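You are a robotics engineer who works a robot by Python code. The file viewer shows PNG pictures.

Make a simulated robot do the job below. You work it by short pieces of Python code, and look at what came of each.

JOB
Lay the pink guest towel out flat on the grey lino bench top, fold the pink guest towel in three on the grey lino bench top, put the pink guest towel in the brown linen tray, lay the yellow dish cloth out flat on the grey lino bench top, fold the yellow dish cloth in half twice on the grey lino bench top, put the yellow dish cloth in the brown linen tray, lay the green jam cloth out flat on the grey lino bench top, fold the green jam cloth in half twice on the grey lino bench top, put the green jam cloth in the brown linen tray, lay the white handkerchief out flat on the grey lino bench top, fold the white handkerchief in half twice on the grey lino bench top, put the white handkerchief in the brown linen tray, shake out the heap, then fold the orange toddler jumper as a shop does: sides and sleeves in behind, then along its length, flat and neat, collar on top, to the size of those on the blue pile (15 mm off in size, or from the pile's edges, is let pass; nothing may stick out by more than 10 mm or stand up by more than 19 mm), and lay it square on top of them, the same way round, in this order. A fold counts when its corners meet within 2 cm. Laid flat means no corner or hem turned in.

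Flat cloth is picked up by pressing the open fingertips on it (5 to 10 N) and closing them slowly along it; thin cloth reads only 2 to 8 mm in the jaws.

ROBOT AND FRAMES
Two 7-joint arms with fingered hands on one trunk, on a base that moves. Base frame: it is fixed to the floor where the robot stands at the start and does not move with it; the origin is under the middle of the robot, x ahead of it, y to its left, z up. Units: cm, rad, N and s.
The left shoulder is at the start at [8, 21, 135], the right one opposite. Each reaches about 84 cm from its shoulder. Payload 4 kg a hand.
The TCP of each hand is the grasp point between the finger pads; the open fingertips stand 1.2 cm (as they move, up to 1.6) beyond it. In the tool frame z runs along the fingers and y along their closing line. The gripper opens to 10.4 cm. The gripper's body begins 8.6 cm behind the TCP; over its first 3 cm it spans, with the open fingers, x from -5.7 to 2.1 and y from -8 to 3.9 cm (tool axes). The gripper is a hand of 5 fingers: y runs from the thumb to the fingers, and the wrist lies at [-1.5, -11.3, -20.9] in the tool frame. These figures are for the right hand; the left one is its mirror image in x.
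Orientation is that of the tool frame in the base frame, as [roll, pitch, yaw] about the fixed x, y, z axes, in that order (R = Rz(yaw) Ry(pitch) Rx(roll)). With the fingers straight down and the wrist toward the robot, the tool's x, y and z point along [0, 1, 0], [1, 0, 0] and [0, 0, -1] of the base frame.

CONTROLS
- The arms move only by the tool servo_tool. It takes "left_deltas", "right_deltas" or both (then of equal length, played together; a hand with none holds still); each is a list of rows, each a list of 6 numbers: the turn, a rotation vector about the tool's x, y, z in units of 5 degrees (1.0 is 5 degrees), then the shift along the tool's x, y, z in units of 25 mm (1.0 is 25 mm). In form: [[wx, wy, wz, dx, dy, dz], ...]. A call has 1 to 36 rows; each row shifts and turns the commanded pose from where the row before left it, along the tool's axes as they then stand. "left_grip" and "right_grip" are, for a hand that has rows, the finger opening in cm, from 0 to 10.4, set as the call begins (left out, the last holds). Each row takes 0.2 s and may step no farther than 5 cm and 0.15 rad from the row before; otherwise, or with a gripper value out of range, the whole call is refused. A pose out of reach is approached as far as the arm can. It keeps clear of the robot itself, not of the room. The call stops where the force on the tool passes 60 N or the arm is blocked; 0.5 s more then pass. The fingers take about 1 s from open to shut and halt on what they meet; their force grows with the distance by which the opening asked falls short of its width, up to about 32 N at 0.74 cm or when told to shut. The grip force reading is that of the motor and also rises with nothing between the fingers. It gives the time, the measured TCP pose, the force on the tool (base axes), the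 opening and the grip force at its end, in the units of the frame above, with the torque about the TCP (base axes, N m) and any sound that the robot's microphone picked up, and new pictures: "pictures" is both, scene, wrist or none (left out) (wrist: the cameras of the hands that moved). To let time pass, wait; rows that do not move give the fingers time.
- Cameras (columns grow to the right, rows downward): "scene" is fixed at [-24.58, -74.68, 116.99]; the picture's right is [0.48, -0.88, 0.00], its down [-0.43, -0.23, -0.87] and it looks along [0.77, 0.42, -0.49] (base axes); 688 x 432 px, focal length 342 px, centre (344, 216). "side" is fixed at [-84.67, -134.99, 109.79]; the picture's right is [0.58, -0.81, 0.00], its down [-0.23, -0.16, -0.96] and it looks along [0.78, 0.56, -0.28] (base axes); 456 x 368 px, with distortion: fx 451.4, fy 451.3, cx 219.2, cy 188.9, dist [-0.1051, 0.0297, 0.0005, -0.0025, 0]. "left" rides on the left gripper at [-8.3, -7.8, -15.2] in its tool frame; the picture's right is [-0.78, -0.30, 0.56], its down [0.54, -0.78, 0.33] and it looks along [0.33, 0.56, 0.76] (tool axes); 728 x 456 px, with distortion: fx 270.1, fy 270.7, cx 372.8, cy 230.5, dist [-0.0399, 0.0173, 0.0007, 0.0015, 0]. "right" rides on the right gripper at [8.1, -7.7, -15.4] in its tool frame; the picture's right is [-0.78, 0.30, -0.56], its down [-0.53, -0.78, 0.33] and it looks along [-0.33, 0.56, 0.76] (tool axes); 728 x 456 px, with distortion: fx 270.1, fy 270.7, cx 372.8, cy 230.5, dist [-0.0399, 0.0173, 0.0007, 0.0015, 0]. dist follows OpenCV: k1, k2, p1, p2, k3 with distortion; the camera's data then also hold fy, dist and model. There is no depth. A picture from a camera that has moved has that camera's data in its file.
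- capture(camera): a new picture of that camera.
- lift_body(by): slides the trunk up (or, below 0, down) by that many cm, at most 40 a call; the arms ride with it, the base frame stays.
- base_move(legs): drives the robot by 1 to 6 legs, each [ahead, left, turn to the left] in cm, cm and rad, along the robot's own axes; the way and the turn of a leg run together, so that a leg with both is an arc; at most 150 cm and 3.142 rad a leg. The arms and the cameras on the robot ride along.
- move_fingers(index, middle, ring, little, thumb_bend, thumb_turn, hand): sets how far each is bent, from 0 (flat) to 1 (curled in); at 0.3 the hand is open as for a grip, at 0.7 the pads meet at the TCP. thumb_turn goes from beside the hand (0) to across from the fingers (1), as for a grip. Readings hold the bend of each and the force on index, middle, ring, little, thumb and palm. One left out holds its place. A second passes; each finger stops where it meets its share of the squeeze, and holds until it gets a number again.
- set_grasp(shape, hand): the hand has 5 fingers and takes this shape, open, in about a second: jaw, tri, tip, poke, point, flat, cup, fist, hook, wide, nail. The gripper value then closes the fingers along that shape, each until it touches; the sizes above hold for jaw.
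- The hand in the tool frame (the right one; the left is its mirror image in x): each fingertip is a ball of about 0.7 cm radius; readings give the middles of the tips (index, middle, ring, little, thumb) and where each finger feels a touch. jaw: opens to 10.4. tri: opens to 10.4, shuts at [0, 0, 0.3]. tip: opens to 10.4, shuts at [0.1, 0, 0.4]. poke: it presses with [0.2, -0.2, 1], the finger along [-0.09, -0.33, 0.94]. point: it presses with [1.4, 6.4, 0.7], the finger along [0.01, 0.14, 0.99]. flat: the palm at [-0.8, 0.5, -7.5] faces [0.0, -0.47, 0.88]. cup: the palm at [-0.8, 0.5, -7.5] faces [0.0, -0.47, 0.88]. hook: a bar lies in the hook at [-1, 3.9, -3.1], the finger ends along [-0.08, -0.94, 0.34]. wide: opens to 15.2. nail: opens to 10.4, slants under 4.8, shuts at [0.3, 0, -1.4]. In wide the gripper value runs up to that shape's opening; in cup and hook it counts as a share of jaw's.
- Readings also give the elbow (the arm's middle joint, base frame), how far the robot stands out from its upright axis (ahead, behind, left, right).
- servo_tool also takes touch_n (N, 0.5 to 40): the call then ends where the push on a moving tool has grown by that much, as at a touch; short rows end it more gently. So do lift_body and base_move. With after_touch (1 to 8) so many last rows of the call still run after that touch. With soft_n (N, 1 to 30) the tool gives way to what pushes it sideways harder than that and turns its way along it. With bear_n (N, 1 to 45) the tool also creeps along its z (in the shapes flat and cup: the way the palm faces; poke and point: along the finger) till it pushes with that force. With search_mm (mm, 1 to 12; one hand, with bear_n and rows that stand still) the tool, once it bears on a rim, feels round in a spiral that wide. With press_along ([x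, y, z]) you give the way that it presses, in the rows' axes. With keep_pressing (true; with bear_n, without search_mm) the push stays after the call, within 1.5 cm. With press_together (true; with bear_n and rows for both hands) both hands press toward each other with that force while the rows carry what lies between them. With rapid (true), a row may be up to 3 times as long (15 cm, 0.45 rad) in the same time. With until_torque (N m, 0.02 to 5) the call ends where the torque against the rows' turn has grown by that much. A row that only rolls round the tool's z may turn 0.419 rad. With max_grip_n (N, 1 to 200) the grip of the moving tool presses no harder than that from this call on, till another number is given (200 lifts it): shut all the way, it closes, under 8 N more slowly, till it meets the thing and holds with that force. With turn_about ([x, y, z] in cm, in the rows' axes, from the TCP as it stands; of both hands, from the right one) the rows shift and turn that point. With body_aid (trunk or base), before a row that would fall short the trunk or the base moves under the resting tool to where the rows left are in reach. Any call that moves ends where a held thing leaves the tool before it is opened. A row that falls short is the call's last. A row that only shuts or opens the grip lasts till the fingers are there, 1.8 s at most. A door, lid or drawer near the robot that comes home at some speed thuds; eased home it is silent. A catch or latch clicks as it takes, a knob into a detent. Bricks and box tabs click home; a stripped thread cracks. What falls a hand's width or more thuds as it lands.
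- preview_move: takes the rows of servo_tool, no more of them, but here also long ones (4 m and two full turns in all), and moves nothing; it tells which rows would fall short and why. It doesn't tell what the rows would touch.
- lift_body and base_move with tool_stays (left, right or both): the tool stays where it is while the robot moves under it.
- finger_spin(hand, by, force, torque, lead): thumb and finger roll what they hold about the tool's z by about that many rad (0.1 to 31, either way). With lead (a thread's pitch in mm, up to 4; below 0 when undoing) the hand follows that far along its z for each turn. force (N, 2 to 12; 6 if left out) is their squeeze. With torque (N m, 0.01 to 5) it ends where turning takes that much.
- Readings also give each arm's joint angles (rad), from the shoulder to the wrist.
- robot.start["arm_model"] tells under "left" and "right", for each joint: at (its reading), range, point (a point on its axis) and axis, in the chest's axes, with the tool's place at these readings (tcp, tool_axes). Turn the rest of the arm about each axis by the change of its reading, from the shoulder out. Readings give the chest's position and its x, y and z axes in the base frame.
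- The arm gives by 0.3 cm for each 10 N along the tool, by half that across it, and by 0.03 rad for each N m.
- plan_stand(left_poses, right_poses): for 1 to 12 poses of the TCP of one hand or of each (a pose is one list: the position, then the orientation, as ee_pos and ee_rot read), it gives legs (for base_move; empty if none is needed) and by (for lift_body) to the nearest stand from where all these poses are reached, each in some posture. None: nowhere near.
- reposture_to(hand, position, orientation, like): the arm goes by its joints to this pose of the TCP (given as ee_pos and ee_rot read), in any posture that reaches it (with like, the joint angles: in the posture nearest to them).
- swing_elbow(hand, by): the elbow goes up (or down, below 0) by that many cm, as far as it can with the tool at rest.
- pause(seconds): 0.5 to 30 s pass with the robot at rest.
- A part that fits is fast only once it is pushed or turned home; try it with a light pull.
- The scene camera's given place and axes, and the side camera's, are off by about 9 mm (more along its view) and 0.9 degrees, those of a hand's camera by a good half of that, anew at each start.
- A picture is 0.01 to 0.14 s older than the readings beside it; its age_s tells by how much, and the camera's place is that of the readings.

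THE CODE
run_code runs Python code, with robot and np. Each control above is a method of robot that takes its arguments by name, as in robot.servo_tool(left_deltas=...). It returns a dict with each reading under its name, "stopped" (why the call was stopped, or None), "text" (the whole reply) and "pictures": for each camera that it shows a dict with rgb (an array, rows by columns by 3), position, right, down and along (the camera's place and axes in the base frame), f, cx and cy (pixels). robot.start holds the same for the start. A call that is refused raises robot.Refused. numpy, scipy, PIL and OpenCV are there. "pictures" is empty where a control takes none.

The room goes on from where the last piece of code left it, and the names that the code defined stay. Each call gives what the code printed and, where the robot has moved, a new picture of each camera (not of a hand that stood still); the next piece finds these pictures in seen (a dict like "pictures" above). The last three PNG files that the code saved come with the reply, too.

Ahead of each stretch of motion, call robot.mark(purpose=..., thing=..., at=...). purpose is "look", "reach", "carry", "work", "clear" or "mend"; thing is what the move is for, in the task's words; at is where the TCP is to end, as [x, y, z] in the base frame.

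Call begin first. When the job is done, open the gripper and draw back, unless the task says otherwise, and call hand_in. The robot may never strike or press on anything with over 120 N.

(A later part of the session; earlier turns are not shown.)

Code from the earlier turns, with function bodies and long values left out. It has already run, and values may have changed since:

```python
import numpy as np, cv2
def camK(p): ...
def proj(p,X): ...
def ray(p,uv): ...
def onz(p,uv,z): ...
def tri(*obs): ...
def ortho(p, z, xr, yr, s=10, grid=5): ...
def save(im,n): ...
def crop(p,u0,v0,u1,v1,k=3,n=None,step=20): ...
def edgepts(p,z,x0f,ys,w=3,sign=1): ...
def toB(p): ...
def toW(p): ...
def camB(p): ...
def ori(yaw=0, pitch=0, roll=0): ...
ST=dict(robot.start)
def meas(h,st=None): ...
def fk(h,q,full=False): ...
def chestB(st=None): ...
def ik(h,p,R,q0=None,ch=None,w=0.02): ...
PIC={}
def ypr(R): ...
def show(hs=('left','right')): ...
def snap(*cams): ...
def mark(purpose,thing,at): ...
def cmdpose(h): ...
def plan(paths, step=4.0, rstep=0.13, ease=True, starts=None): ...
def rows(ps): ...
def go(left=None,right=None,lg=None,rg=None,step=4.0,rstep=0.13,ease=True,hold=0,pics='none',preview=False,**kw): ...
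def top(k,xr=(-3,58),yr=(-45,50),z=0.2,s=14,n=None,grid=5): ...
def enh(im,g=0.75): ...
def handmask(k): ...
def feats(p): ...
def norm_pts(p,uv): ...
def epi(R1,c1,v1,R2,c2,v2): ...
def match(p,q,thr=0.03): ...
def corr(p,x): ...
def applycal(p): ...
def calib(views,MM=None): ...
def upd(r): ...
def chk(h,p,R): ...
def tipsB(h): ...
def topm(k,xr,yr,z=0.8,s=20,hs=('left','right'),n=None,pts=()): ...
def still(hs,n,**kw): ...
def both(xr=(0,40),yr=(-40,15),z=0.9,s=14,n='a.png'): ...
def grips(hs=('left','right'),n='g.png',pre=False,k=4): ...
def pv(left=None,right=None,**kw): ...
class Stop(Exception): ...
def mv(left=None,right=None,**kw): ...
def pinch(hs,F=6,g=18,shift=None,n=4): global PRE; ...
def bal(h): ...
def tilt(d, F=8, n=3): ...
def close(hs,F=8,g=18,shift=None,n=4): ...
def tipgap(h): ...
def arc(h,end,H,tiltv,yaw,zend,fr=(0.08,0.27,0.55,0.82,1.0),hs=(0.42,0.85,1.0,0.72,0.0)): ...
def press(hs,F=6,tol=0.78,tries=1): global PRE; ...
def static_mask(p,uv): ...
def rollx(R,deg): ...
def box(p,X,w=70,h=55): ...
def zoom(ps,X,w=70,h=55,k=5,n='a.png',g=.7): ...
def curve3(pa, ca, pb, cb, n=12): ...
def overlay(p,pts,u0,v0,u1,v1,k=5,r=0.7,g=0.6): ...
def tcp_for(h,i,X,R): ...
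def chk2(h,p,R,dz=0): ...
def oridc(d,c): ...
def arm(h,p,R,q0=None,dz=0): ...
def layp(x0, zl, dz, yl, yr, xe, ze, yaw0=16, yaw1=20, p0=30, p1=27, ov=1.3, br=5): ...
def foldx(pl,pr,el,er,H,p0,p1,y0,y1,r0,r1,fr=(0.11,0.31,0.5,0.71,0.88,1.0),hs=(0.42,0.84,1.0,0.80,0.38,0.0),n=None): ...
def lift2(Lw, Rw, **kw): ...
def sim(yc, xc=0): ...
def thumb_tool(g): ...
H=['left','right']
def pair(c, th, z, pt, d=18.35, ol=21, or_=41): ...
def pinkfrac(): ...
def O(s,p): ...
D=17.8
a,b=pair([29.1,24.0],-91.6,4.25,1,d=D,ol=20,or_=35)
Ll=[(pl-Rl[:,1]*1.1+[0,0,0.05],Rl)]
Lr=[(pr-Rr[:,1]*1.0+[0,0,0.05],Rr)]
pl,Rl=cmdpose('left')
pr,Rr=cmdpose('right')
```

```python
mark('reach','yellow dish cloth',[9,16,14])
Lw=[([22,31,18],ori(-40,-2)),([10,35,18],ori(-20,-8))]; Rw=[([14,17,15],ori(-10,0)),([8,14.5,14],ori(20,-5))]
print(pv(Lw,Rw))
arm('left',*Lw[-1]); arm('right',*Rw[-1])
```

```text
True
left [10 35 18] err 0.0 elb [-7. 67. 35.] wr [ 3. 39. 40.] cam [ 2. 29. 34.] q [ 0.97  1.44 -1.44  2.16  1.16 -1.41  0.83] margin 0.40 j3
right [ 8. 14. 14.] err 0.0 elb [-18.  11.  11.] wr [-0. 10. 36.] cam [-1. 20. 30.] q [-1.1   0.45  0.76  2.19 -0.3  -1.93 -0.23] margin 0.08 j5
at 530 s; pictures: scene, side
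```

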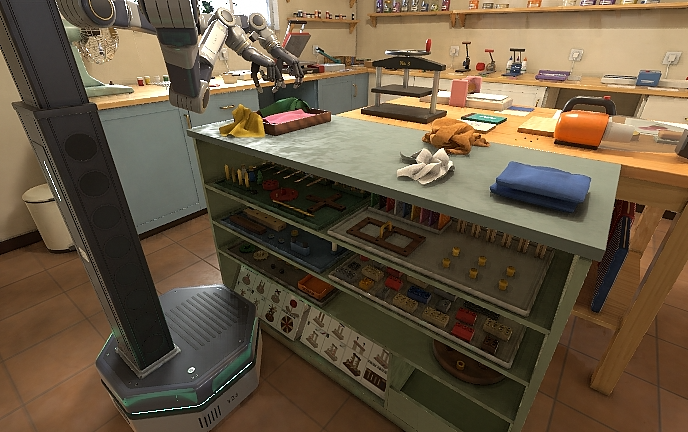

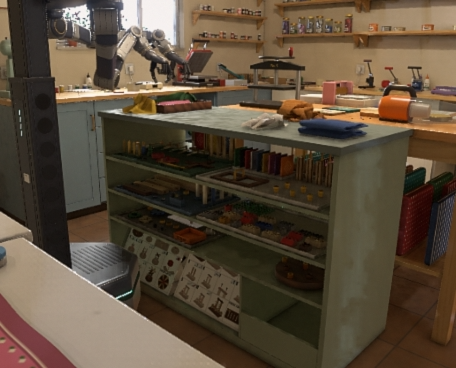

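```python
upd(robot.lift_body(by=5.7))
Lw=[([22,32,20],ori(-40,-2)),([10,37,17],ori(-20,-8))]; Rw=[([14,17,17],ori(-10,0)),([8,13.5,13],ori(20,-5))]
mv(left=Lw,right=Rw,lg=4,rg=4)
show(H); snap('scene','side','left','right')
save(np.hstack([top('left',(-3,26),(8,45),z=1,s=24),top('right',(-3,26),(8,45),z=1,s=24)]),'a.png')
```

```text
left p [ 9.99 36.97 17.01] ypr [-19.8  -7.8   0.1] F [-1.8 -0.3 -0.2] gap 3.91 gf 0.0 ff [0.0, 0.0, 0.0, 0.0, 0.0, 0.0] elb [-8. 68. 46.]
right p [ 7.87 13.52 13.24] ypr [20.3 -5.1 -0.2] F [ 0.2 -0.4  0.7] gap 4.03 gf 0.0 ff [0.0, 0.0, 0.1, 0.0, 0.0, 0.0] elb [-22.   2.  15.]
at 534 s; pictures: scene, right, left, side, a.png
```

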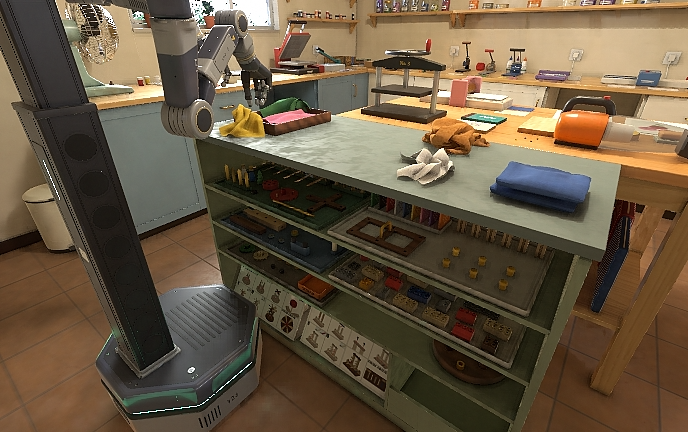

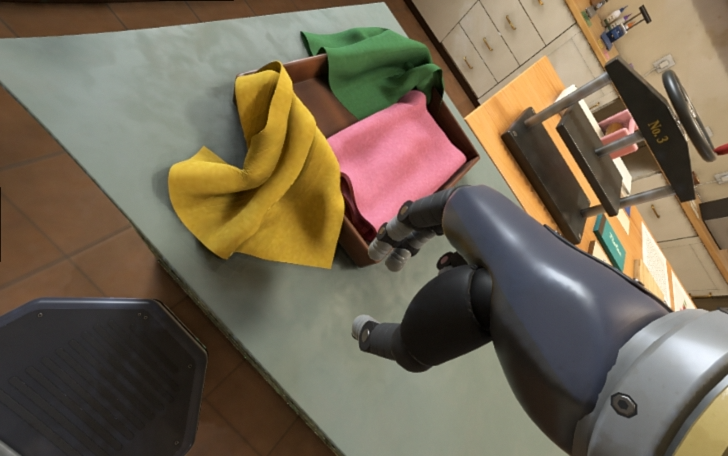

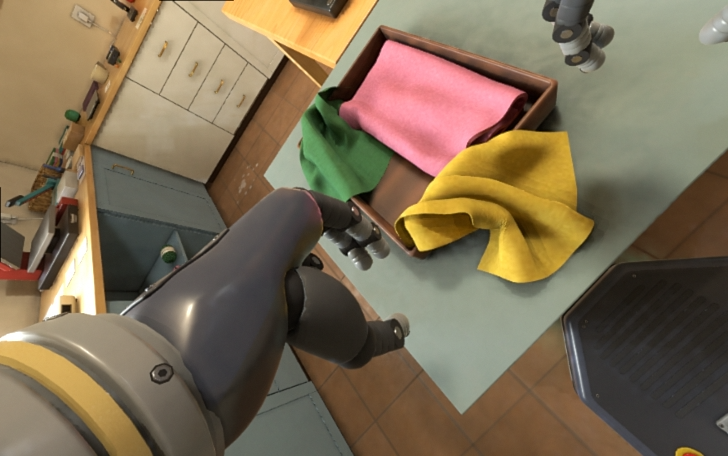

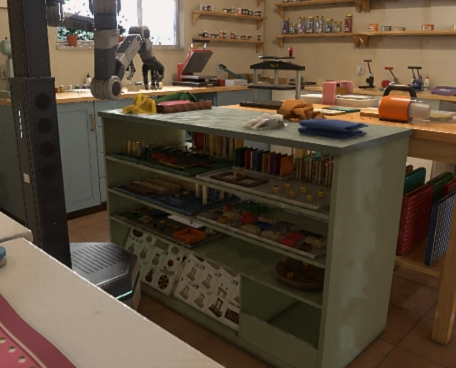

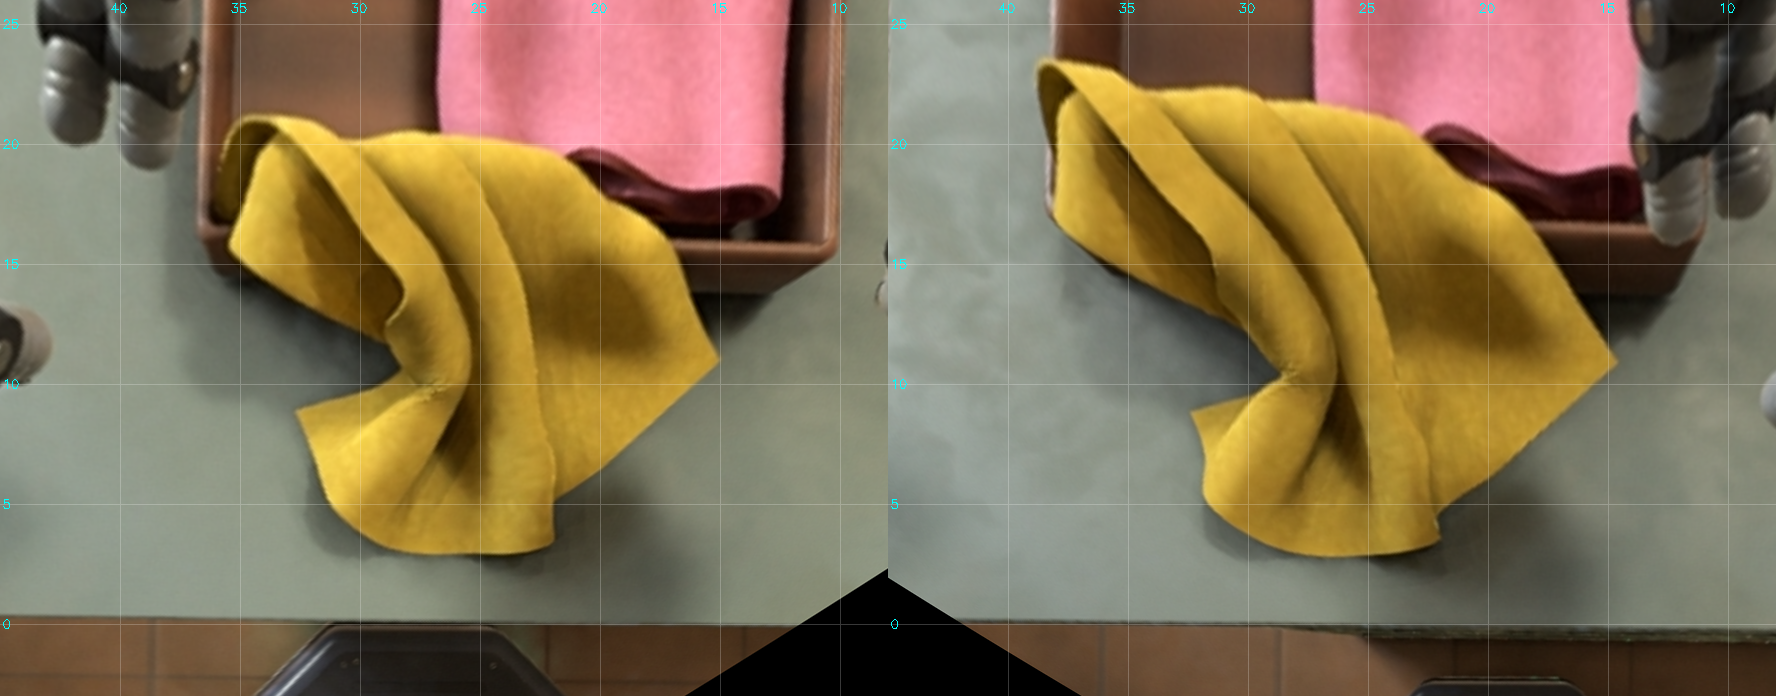

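```python
print(tri([(PIC['right'],(332,268)),(PIC['left'],(567,131))]) if False else '')
save(np.hstack([enh(crop(PIC['right'],160,50,360,290,4),0.8),enh(crop(PIC['left'],390,90,610,330,4),0.8)]),'a.png')
R=ori(100,0); print(np.array(ST['right_fingertips']))
print(pv(None,[([9,16,8],ori(70,0)),([9.8,18.5,2.4],R)])); arm('right',[9.8,18.5,2.4],R)
```

```text
[[ 0.88  2.64  0.41]
 [-0.82  2.65  0.24]
 [-2.52 -0.74 -5.53]
 [-3.71 -0.8  -6.2 ]
 [ 0.07 -2.83  0.25]]
True
right [10. 18.  2.] err 0.0 elb [-16.   6.  16.] wr [13.  8. 23.] cam [ 3. 10. 18.] q [-0.67  0.35  0.6   1.46  0.46 -1.78 -1.55] margin 0.23 j5
at 534 s; pictures: scene, side, a.png
```

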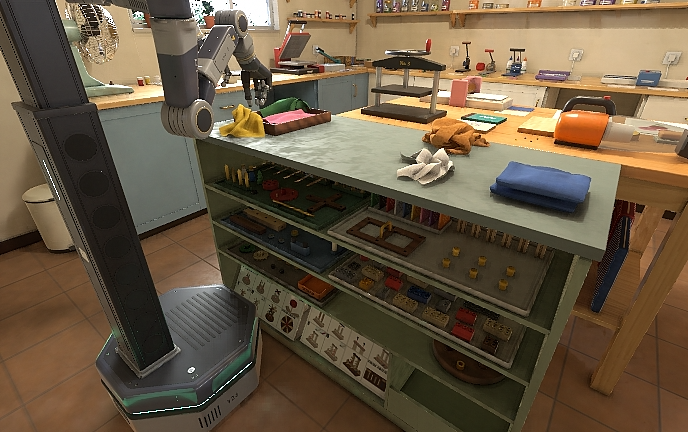

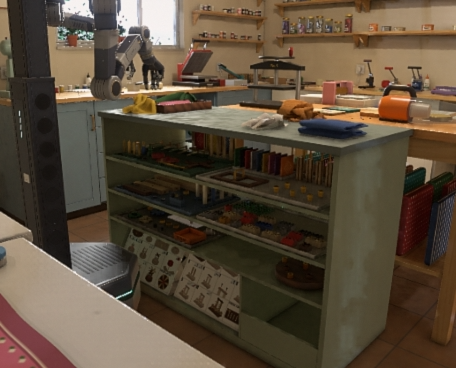

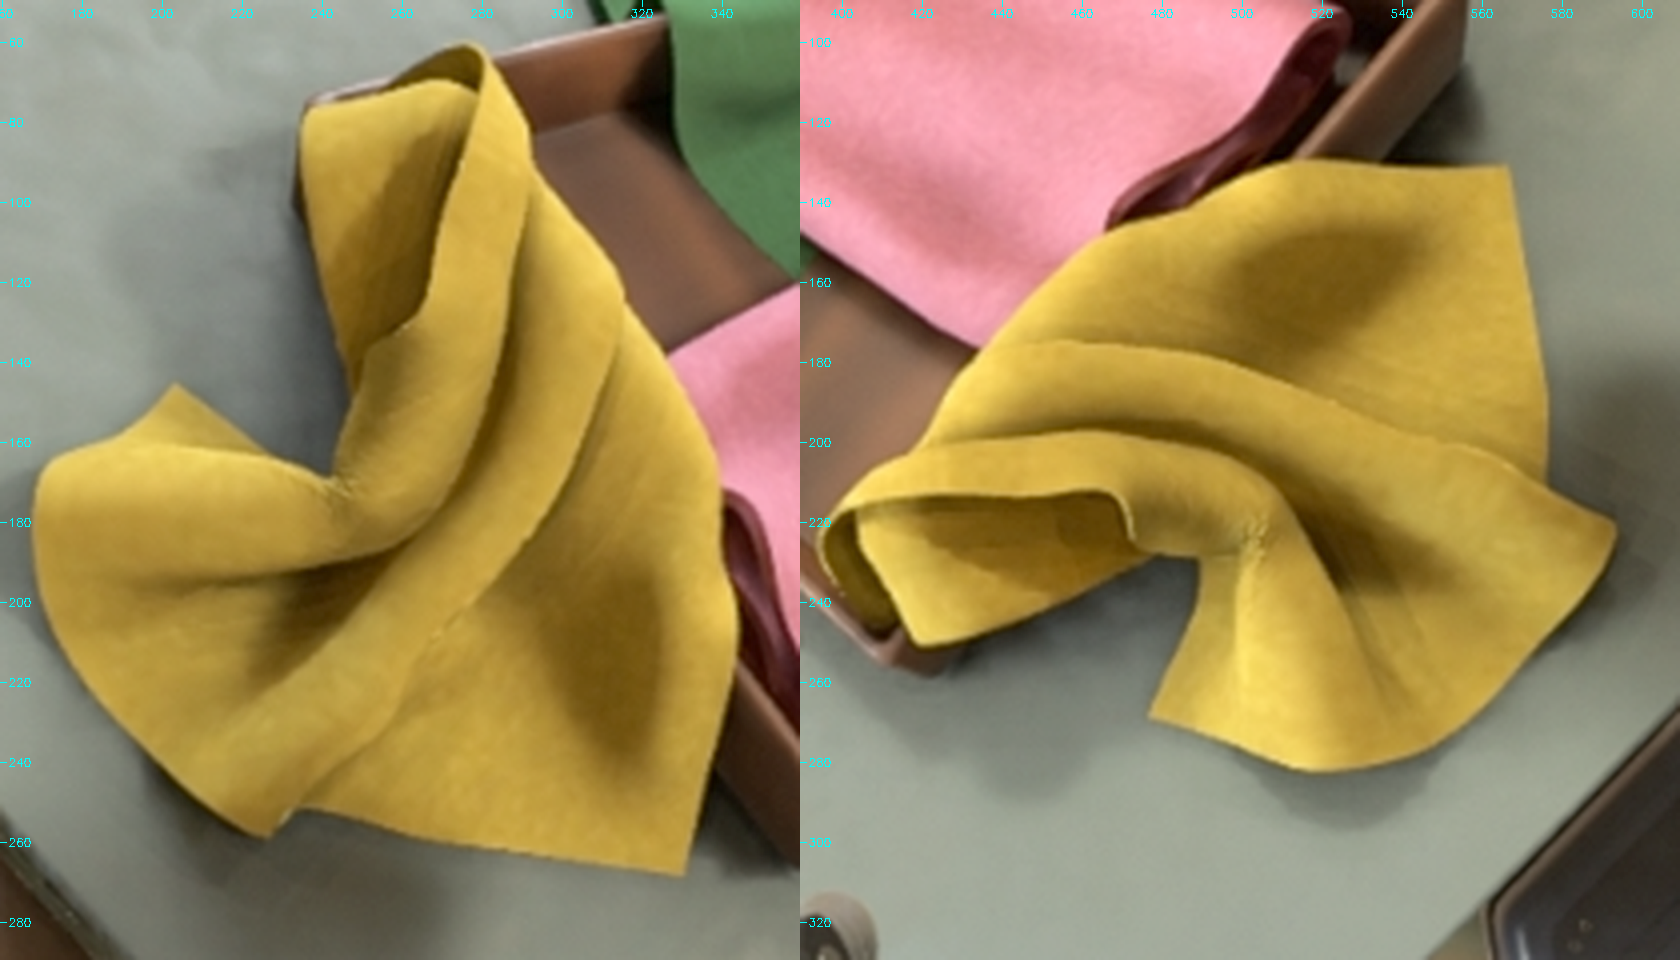

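```python
A_,e=tri((PIC['right'],(330.3,268)),(PIC['left'],(566.5,130.5))); B_,e2=tri((PIC['right'],(203,145)),(PIC['left'],(477,268.5)))
print(A_.round(2),e,B_.round(2),e2)
R=ori(103,0); th=np.array([10.45,16.35,0]); c=th+R[:,1]*2.5; c[2]=5.0; print(c)
mark('reach','yellow dish cloth',[c[0],c[1],2.4])
mv(left=[([8.5,37,14],ori(-35,-3))],right=[([8.8,16,9],ori(70,-2)),(c,R)],rg=3.5,lg=3.5)
show(H); snap('left','right')
t=tipsB('right'); t[:,2]=1.2
save(np.hstack([overlay(PIC['right'],t,280,180,460,360,5),overlay(PIC['left'],t,480,60,660,240,5)]),'a.png')
```

```text
[11.27 14.53  0.18] [0.03, 0.03] [ 8.98 32.67  0.55] [0.02, 0.02]
[ 9.88762236 18.78592516  5.        ]
left p [ 8.52 37.17 13.95] ypr [-35.2  -3.1   0.1] F [ 0.6 -0.4  0.2] gap 3.54 gf 0.0 ff [0.0, 0.1, 0.0, 0.1, 0.0, 0.1] elb [-12.  70.  45.]
right p [ 9.94 18.79  4.71] ypr [102.8   0.1  -0.3] F [-0.2 -0.8  0.2] gap 3.35 gf 0.0 ff [0.0, 0.0, 0.0, 0.0, 0.0, 0.0] elb [-15.   7.  16.]
at 538 s; pictures: scene, right, left, side, a.png
```

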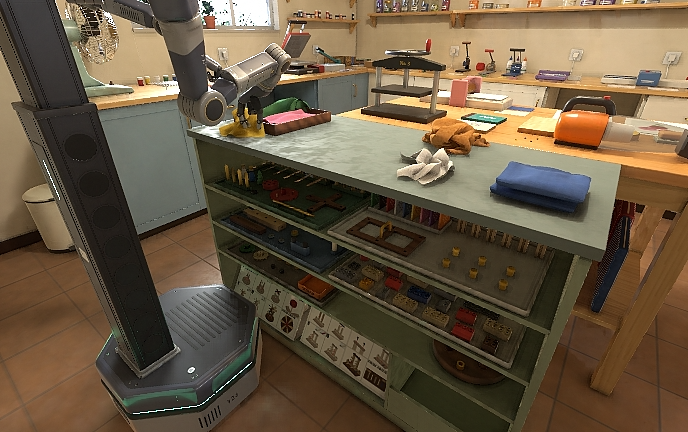

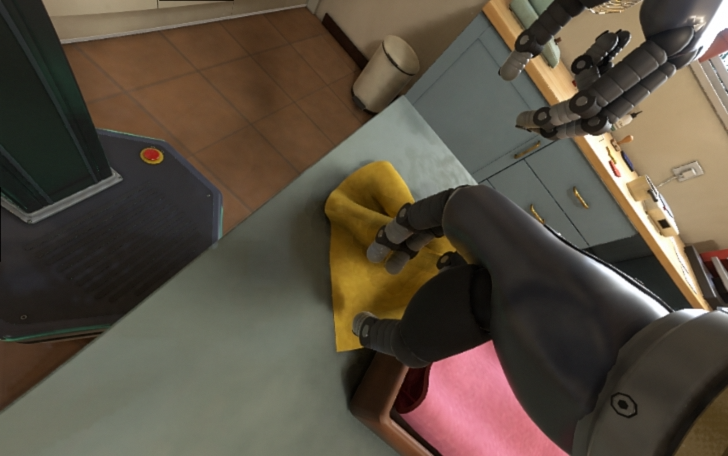

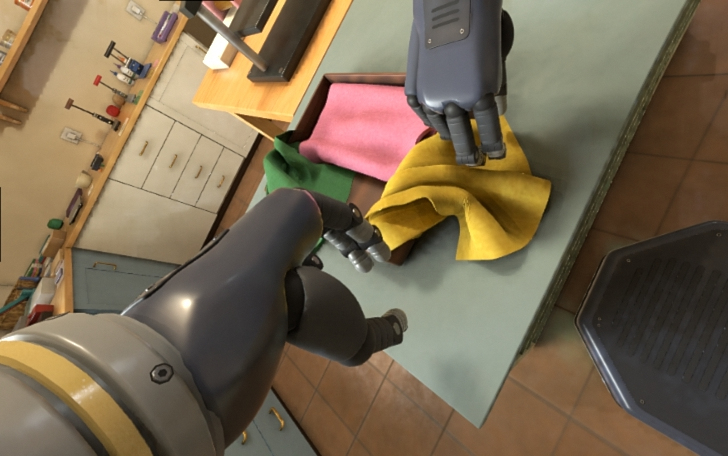

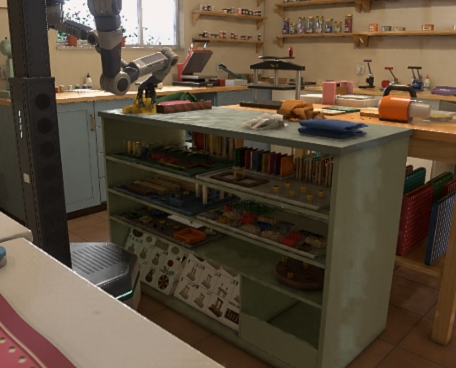

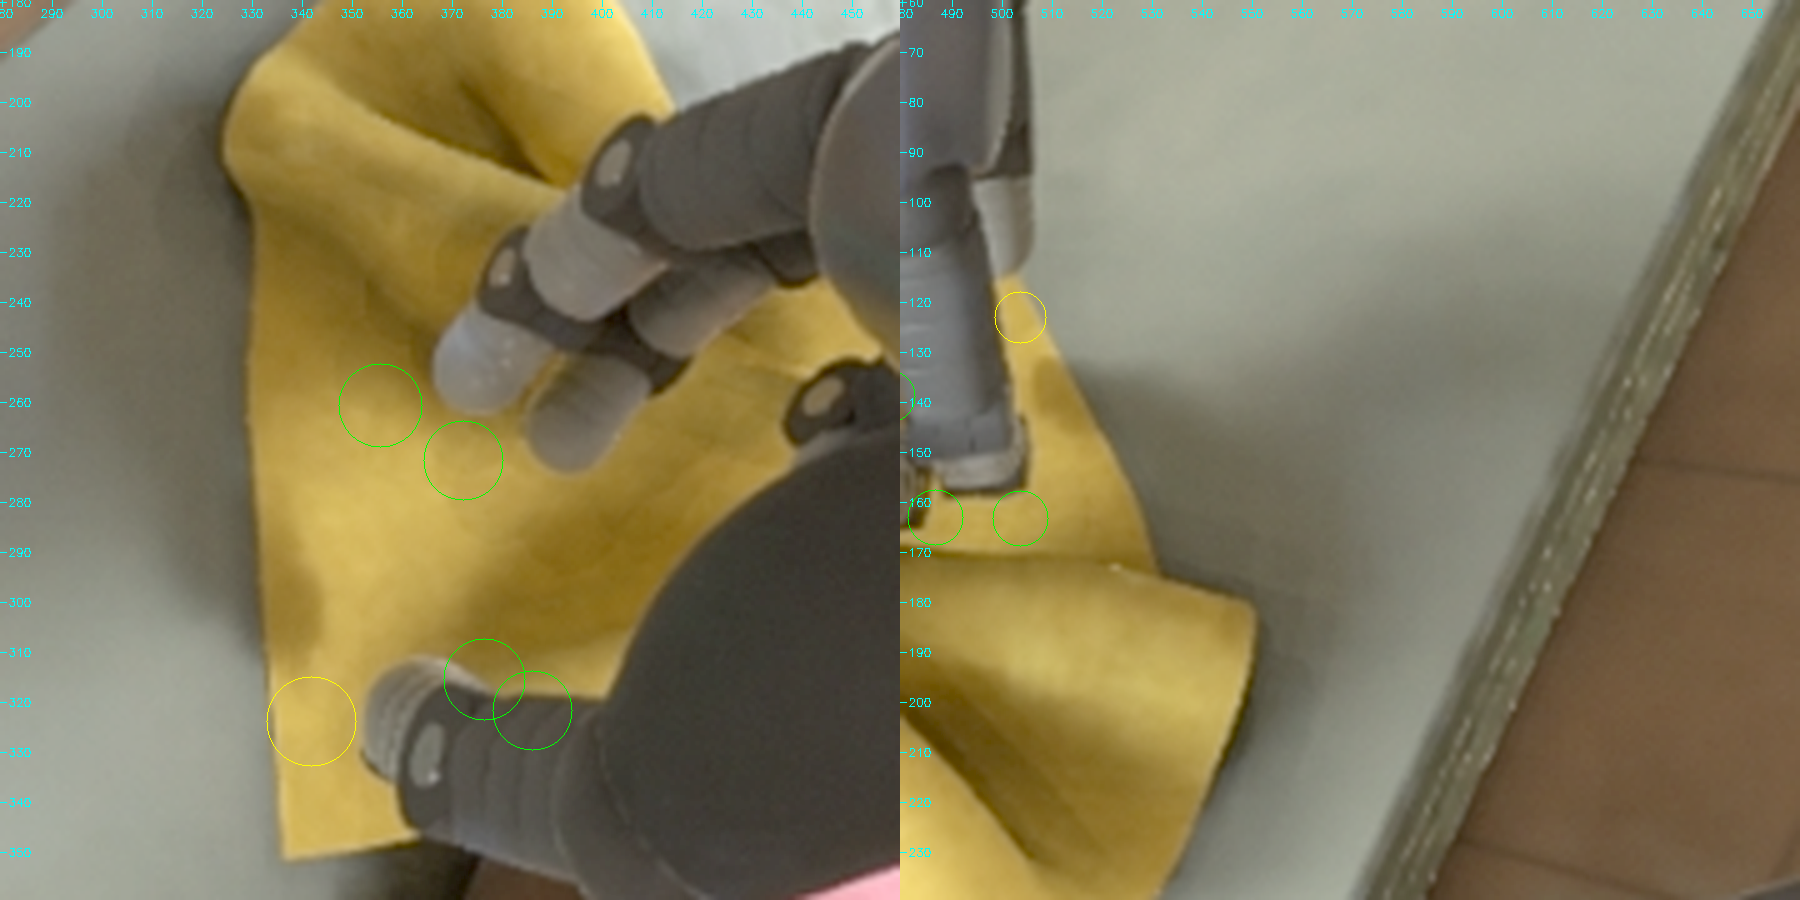

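```python
R=ori(102,0)
go(right=[([10.35,18.6,2.75],R)],step=1.2)
press(['right'],6)
close(['right'],F=6,g=11)
grips(['right'],pre=True)
```

```text
bal {'right': (8.5, -0.36, 0.16)}
right pressed [10.42 18.63  2.2 ] [102.0, -0.1, -0.1]
right mid ([1.67, 1.78], (5.6, -1.21, 0.69)) dt 1.3 now [10.47 18.45  2.39] tipgap [1.39, 1.48] gap 0.0 F [0.9, -0.2, 5.2]
at 542 s; pictures: scene, right, side, g.png
```

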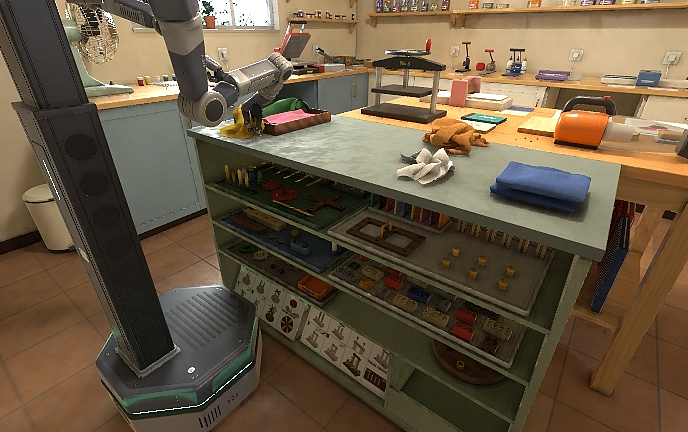

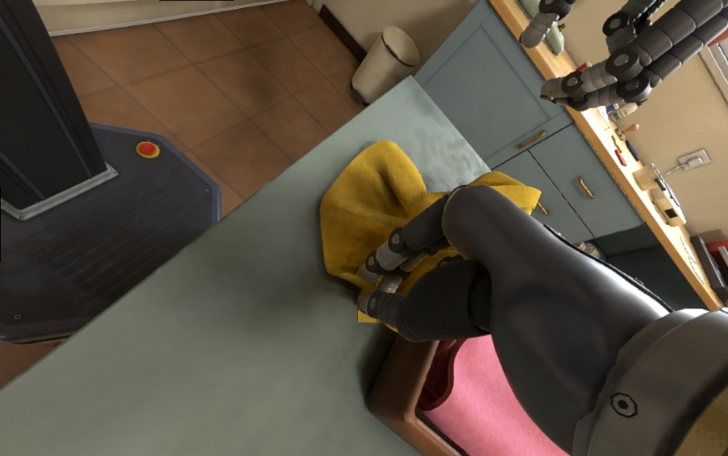

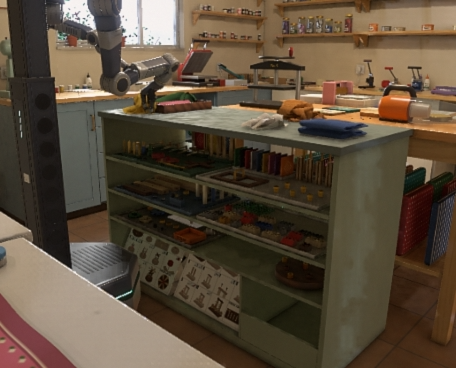

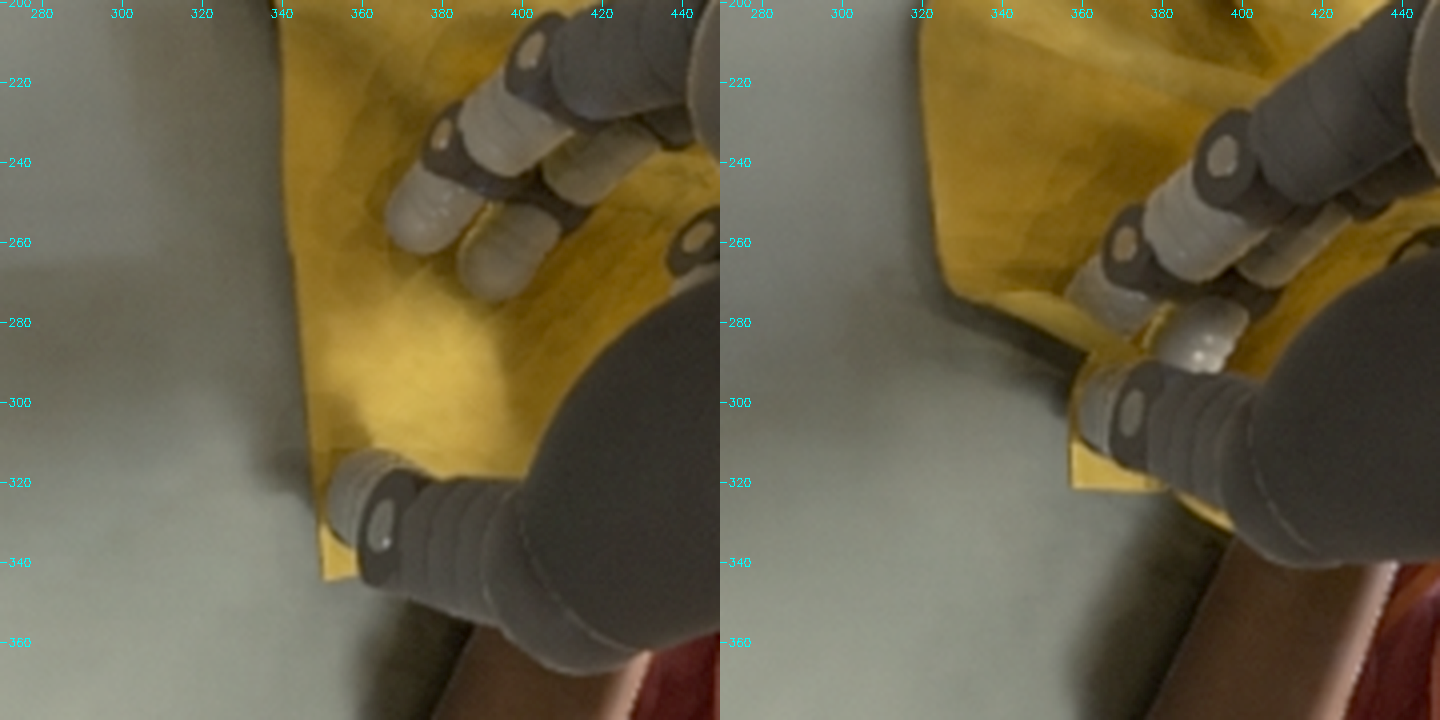

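```python
mark('work','yellow dish cloth',[6,8.5,5.5])
r=lift2([([8,36.5,11],ori(-40,-2))],[([9.3,17,4.5],ori(92,2)),([7,12.5,5.5],ori(72,5)),([6,9,5.5],ori(55,6))],step=2.0)
show(H); print(tipgap('right')); snap('left','right')
save(np.hstack([top('left',(-3,26),(3,42),z=1,s=22),top('right',(-3,26),(3,42),z=1,s=22)]),'a.png')
```

```text
left p [ 8.01 36.46 11.04] ypr [-39.8  -2.3  -0.2] F [-0.  -0.6  0. ] gap 3.54 gf 0.0 ff [0.1, 0.0, 0.0, 0.1, 0.0, 0.0] elb [-11.  70.  43.]
right p [6.01 9.15 5.29] ypr [55.   5.9  0.3] F [-0.7  0.3 -0.3] gap 0.0 gf 10.8 ff [0.1, 0.1, 0.0, 0.0, 0.0, 0.0] elb [-29.  -4.  16.]
[1.34, 1.42]
at 545 s; pictures: scene, right, left, side, a.png
```

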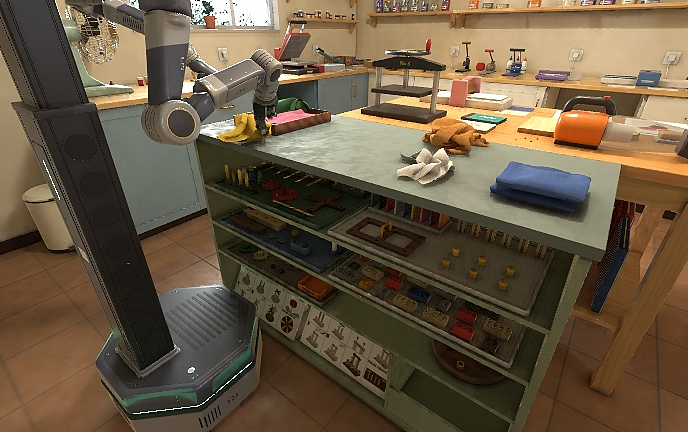

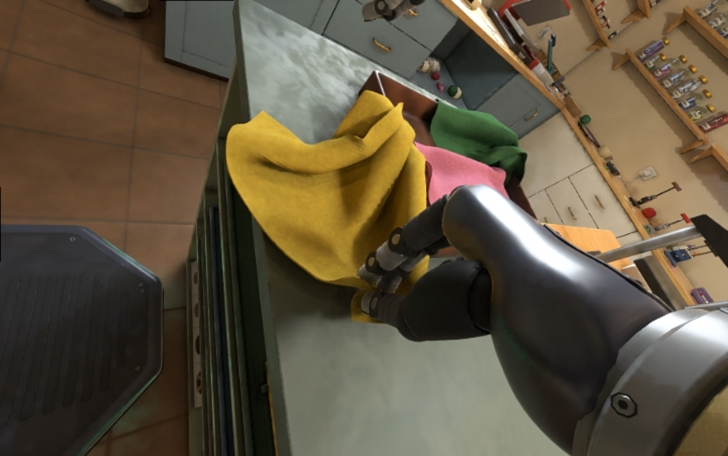

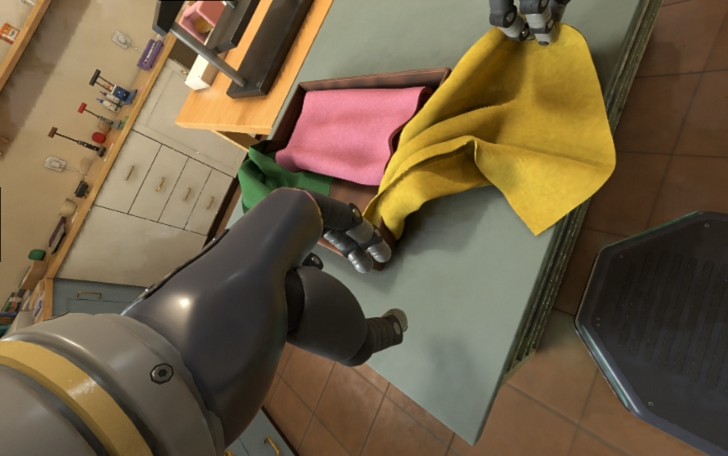

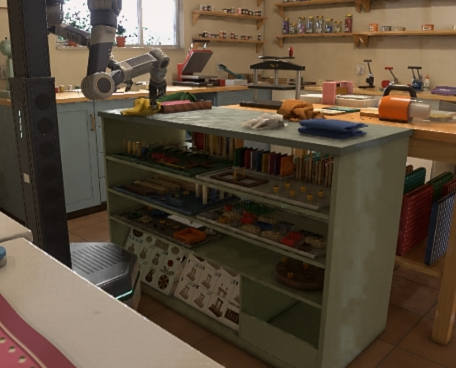

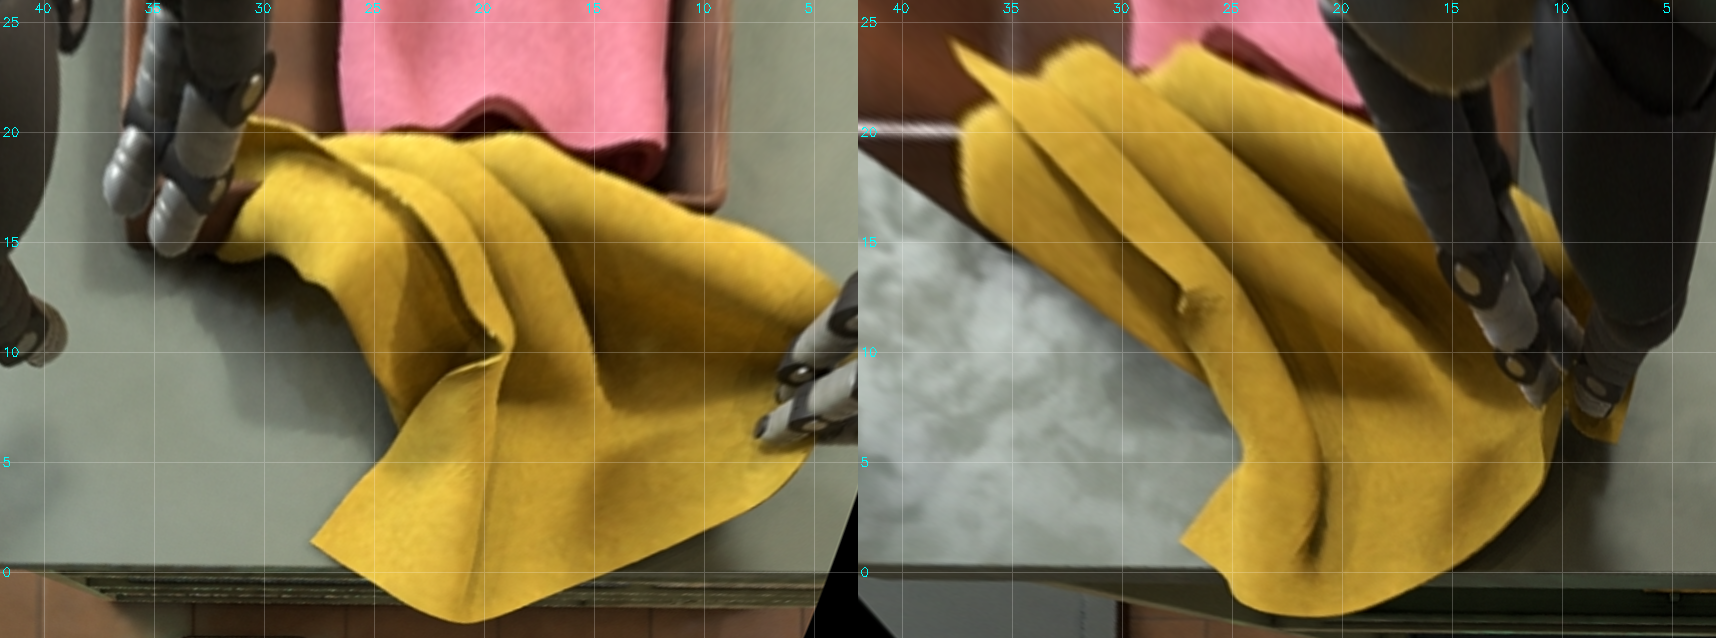

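```python
save(np.hstack([enh(crop(PIC['right'],210,70,430,310,4),0.8),enh(crop(PIC['left'],410,10,630,250,4),0.8)]),'a.png')
print(tri((PIC['right'],(263,111)),(PIC['left'],(535,236))))
for p,uv in((PIC['left'],(535,236)),): print(onz(p,uv,0.7))
```

```text
(array([ 1.5510005 , 27.82448774,  0.54252353]), [0.09, 0.09])
[ 1.44339639 27.88542575  0.7       ]
at 545 s; pictures: a.png
```

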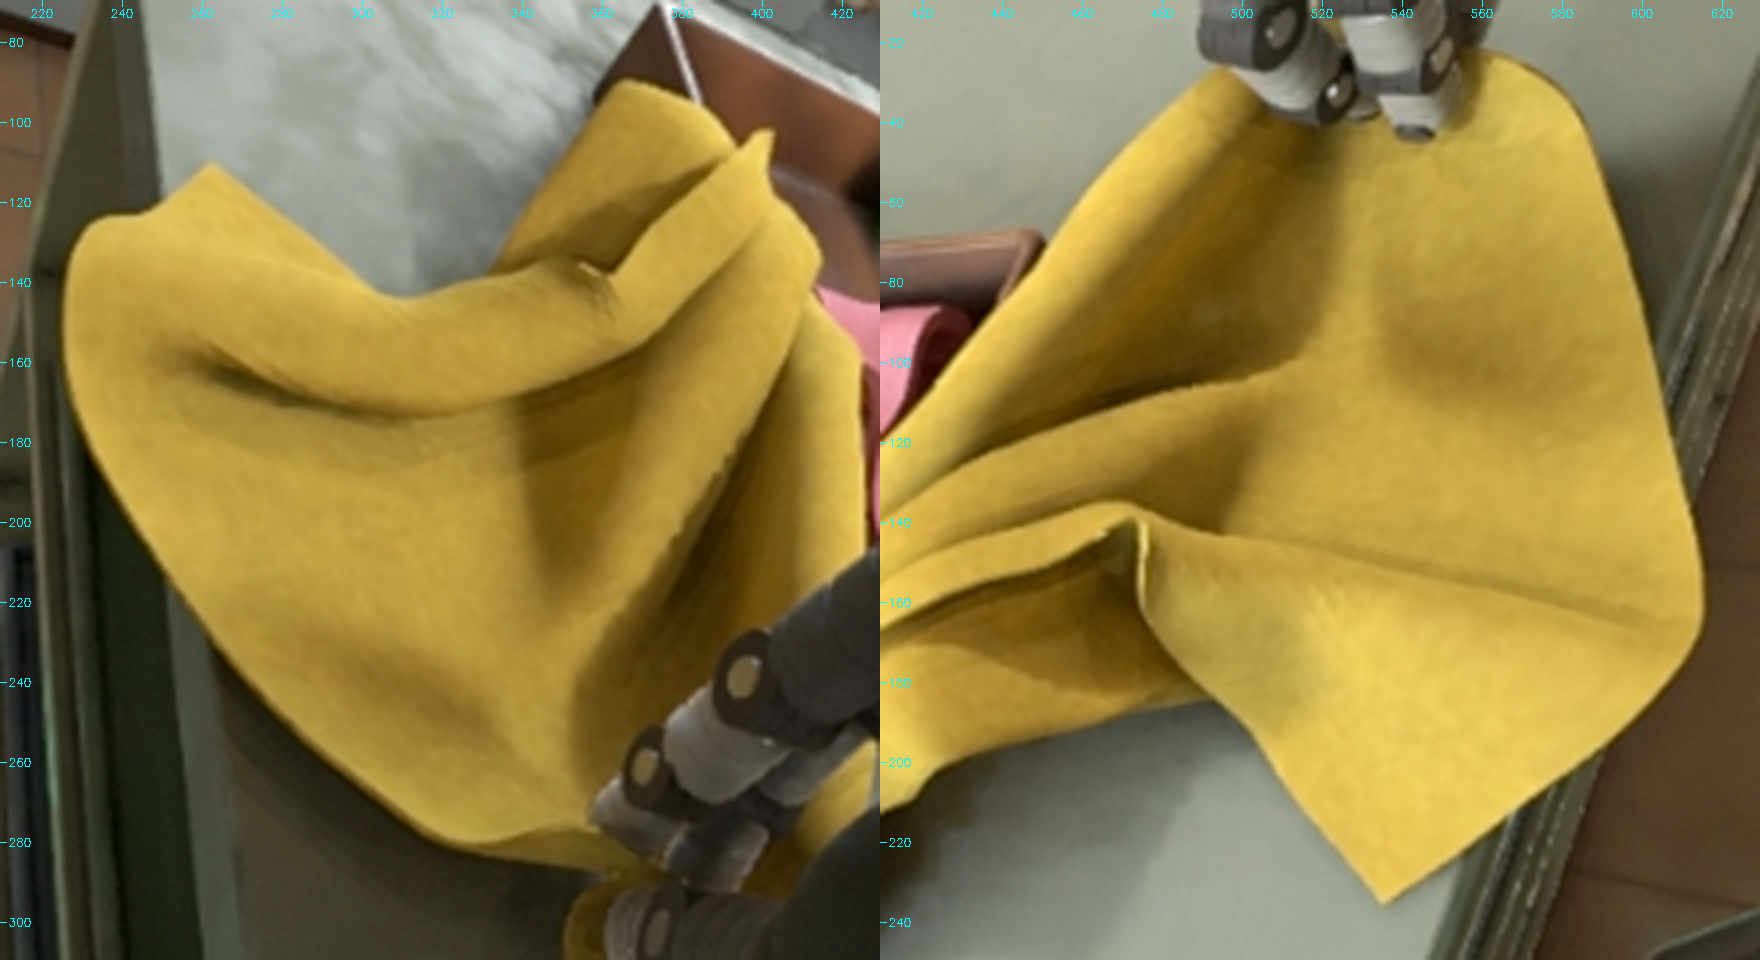

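```python
R=ori(-72,2); th=np.array([1.95,26.25,0]); c=th+R[:,1]*2.5; c[2]=5.3; print(c)
mark('reach','yellow dish cloth',[c[0],c[1],2.3])
mv(left=[([4.5,28,8.5],ori(-60,0)),(c,R)],step=3)
show(['left']); snap('left','right')
t=tipsB('left')[[0,1,4]]; t[:,2]=0.8
save(np.hstack([overlay(PIC['left'],t,320,200,500,380,5),overlay(PIC['right'],t,200,60,380,240,5)]),'a.png')
```

```text
[ 2.72207187 23.8738071   5.3       ]
left p [ 2.77 23.87  5.28] ypr [-72.3   2.    0.2] F [-0.4 -0.7 -0.3] gap 3.53 gf 0.0 ff [0.0, 0.1, 0.1, 0.0, 0.0, 0.1] elb [-2. 63. 38.]
at 547 s; pictures: scene, left, side, a.png
```

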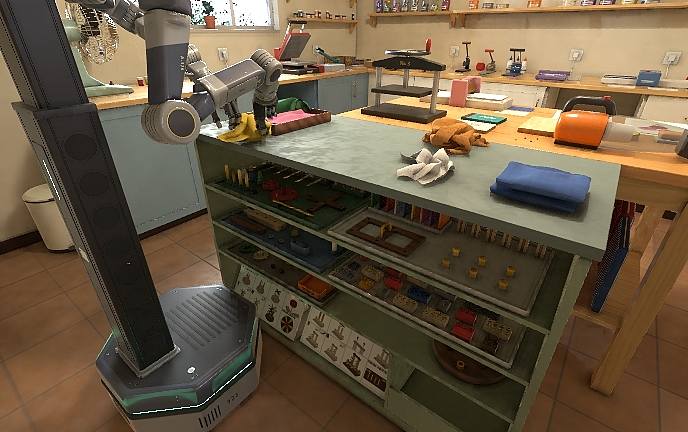

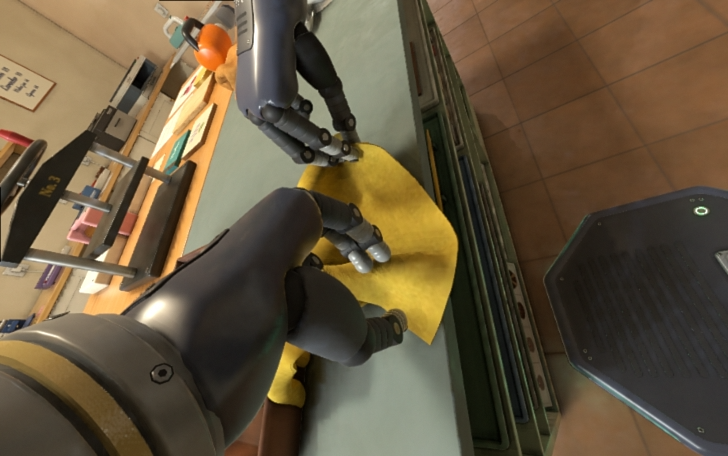

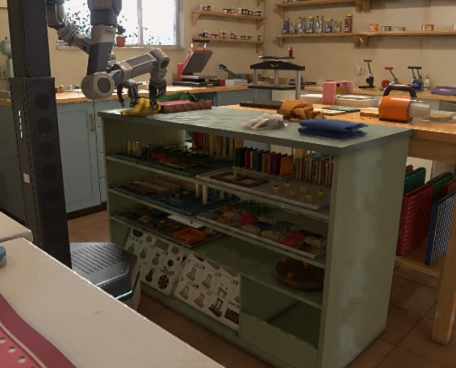

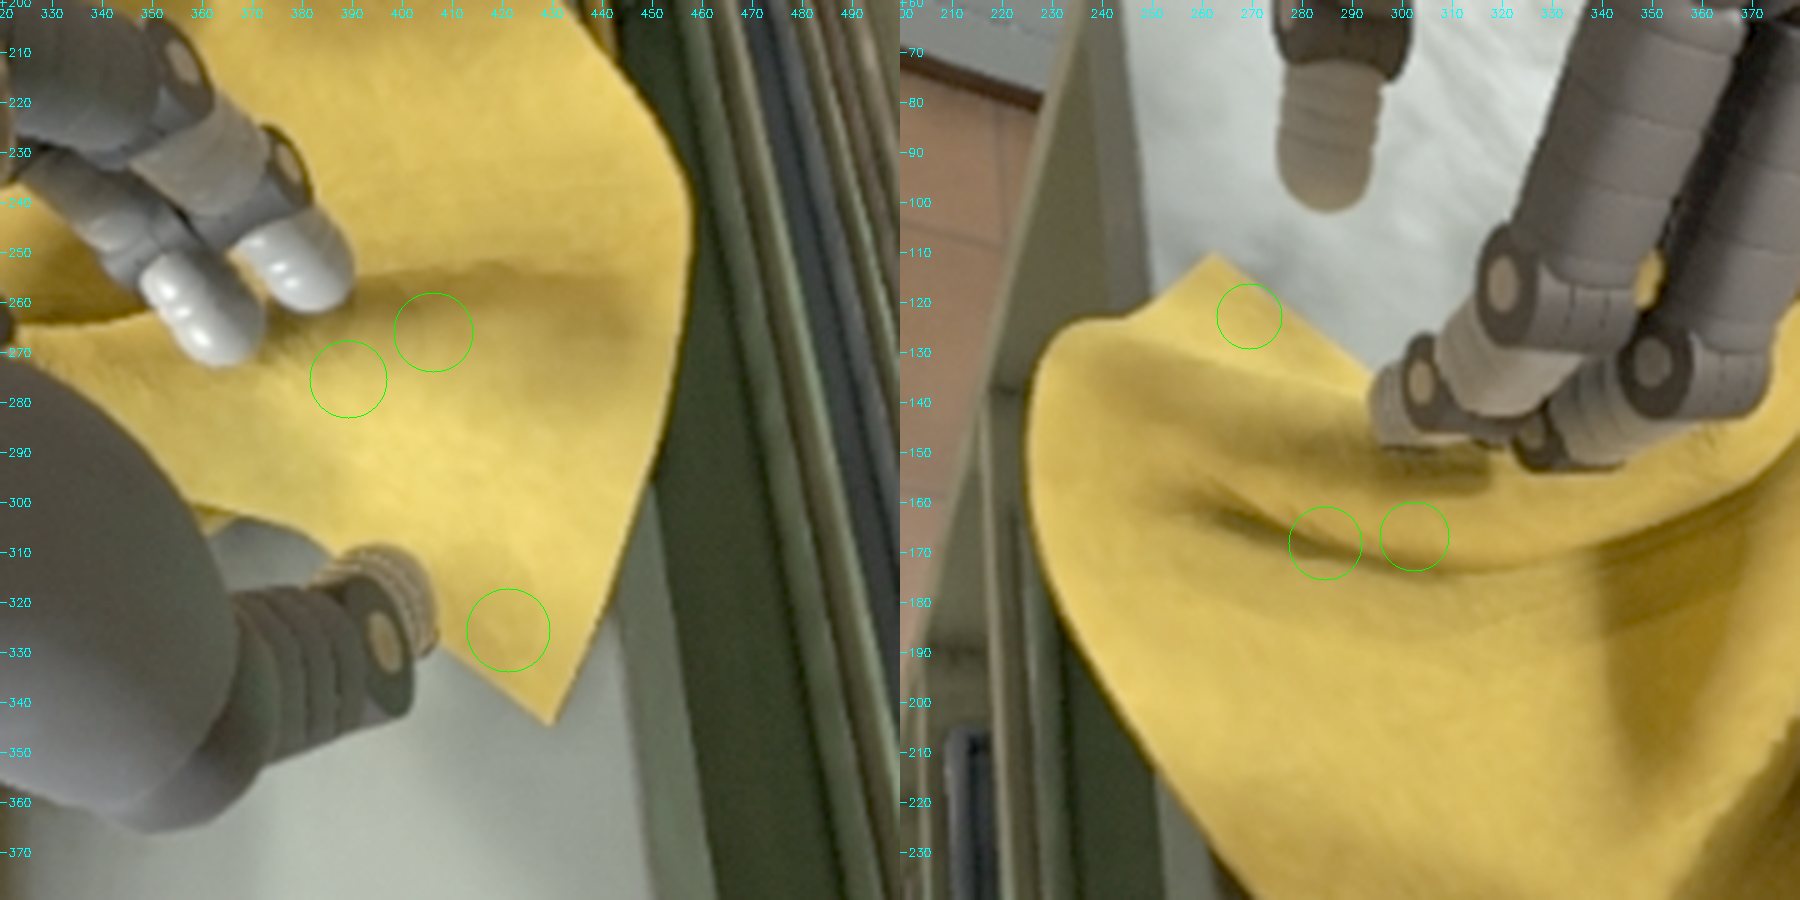

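```python
R=ori(-72,14); c=tcp_for('left',4,[1.8,26.15,2.15],R); print(c)
go(left=[(c,R)],step=1.2)
still(['left'],4,bear_n=4)
show(['left']); print(tipsB('left').round(1))
mark('work','yellow dish cloth',[7,5.7,4.5])
r=go(right=[([7,5.7,4.5],ori(55,6))],step=1.0,touch_n=1.6)
show(H); snap('left','right')
save(np.hstack([enh(crop(PIC['left'],300,120,520,360,4),0.8),enh(crop(PIC['right'],210,60,430,300,4),0.8)]),'a.png')
```

```text
[ 2.56595712 23.9220691   3.0361905 ]
left p [ 2.57 23.77  2.91] ypr [-71.7  13.8  -0.1] F [-1.3  0.3  2.9] gap 3.34 gf 0.0 ff [0.1, 0.0, 0.1, 0.1, 0.0, 0.0] elb [-7. 65. 34.]
[[ 2.5 21.1  3.1]
 [ 4.3 21.6  3.1]
 [ 4.4 26.5  8. ]
 [ 5.2 27.   8.6]
 [ 1.8 26.   2. ]]
left p [ 2.58 23.77  2.87] ypr [-71.6  13.8  -0.1] F [-1.  -0.2  2.3] gap 3.57 gf 0.0 ff [0.0, 0.1, 0.0, 0.0, 0.0, 0.0] elb [-7. 65. 34.]
right p [7.04 5.74 4.38] ypr [55.1  5.8  0. ] F [-0.6  1.   0. ] gap 0.0 gf 11.1 ff [0.0, 0.0, 0.0, 0.0, 0.0, 0.0] elb [-28.  -3.  16.]
at 552 s; pictures: scene, right, left, side, a.png
```

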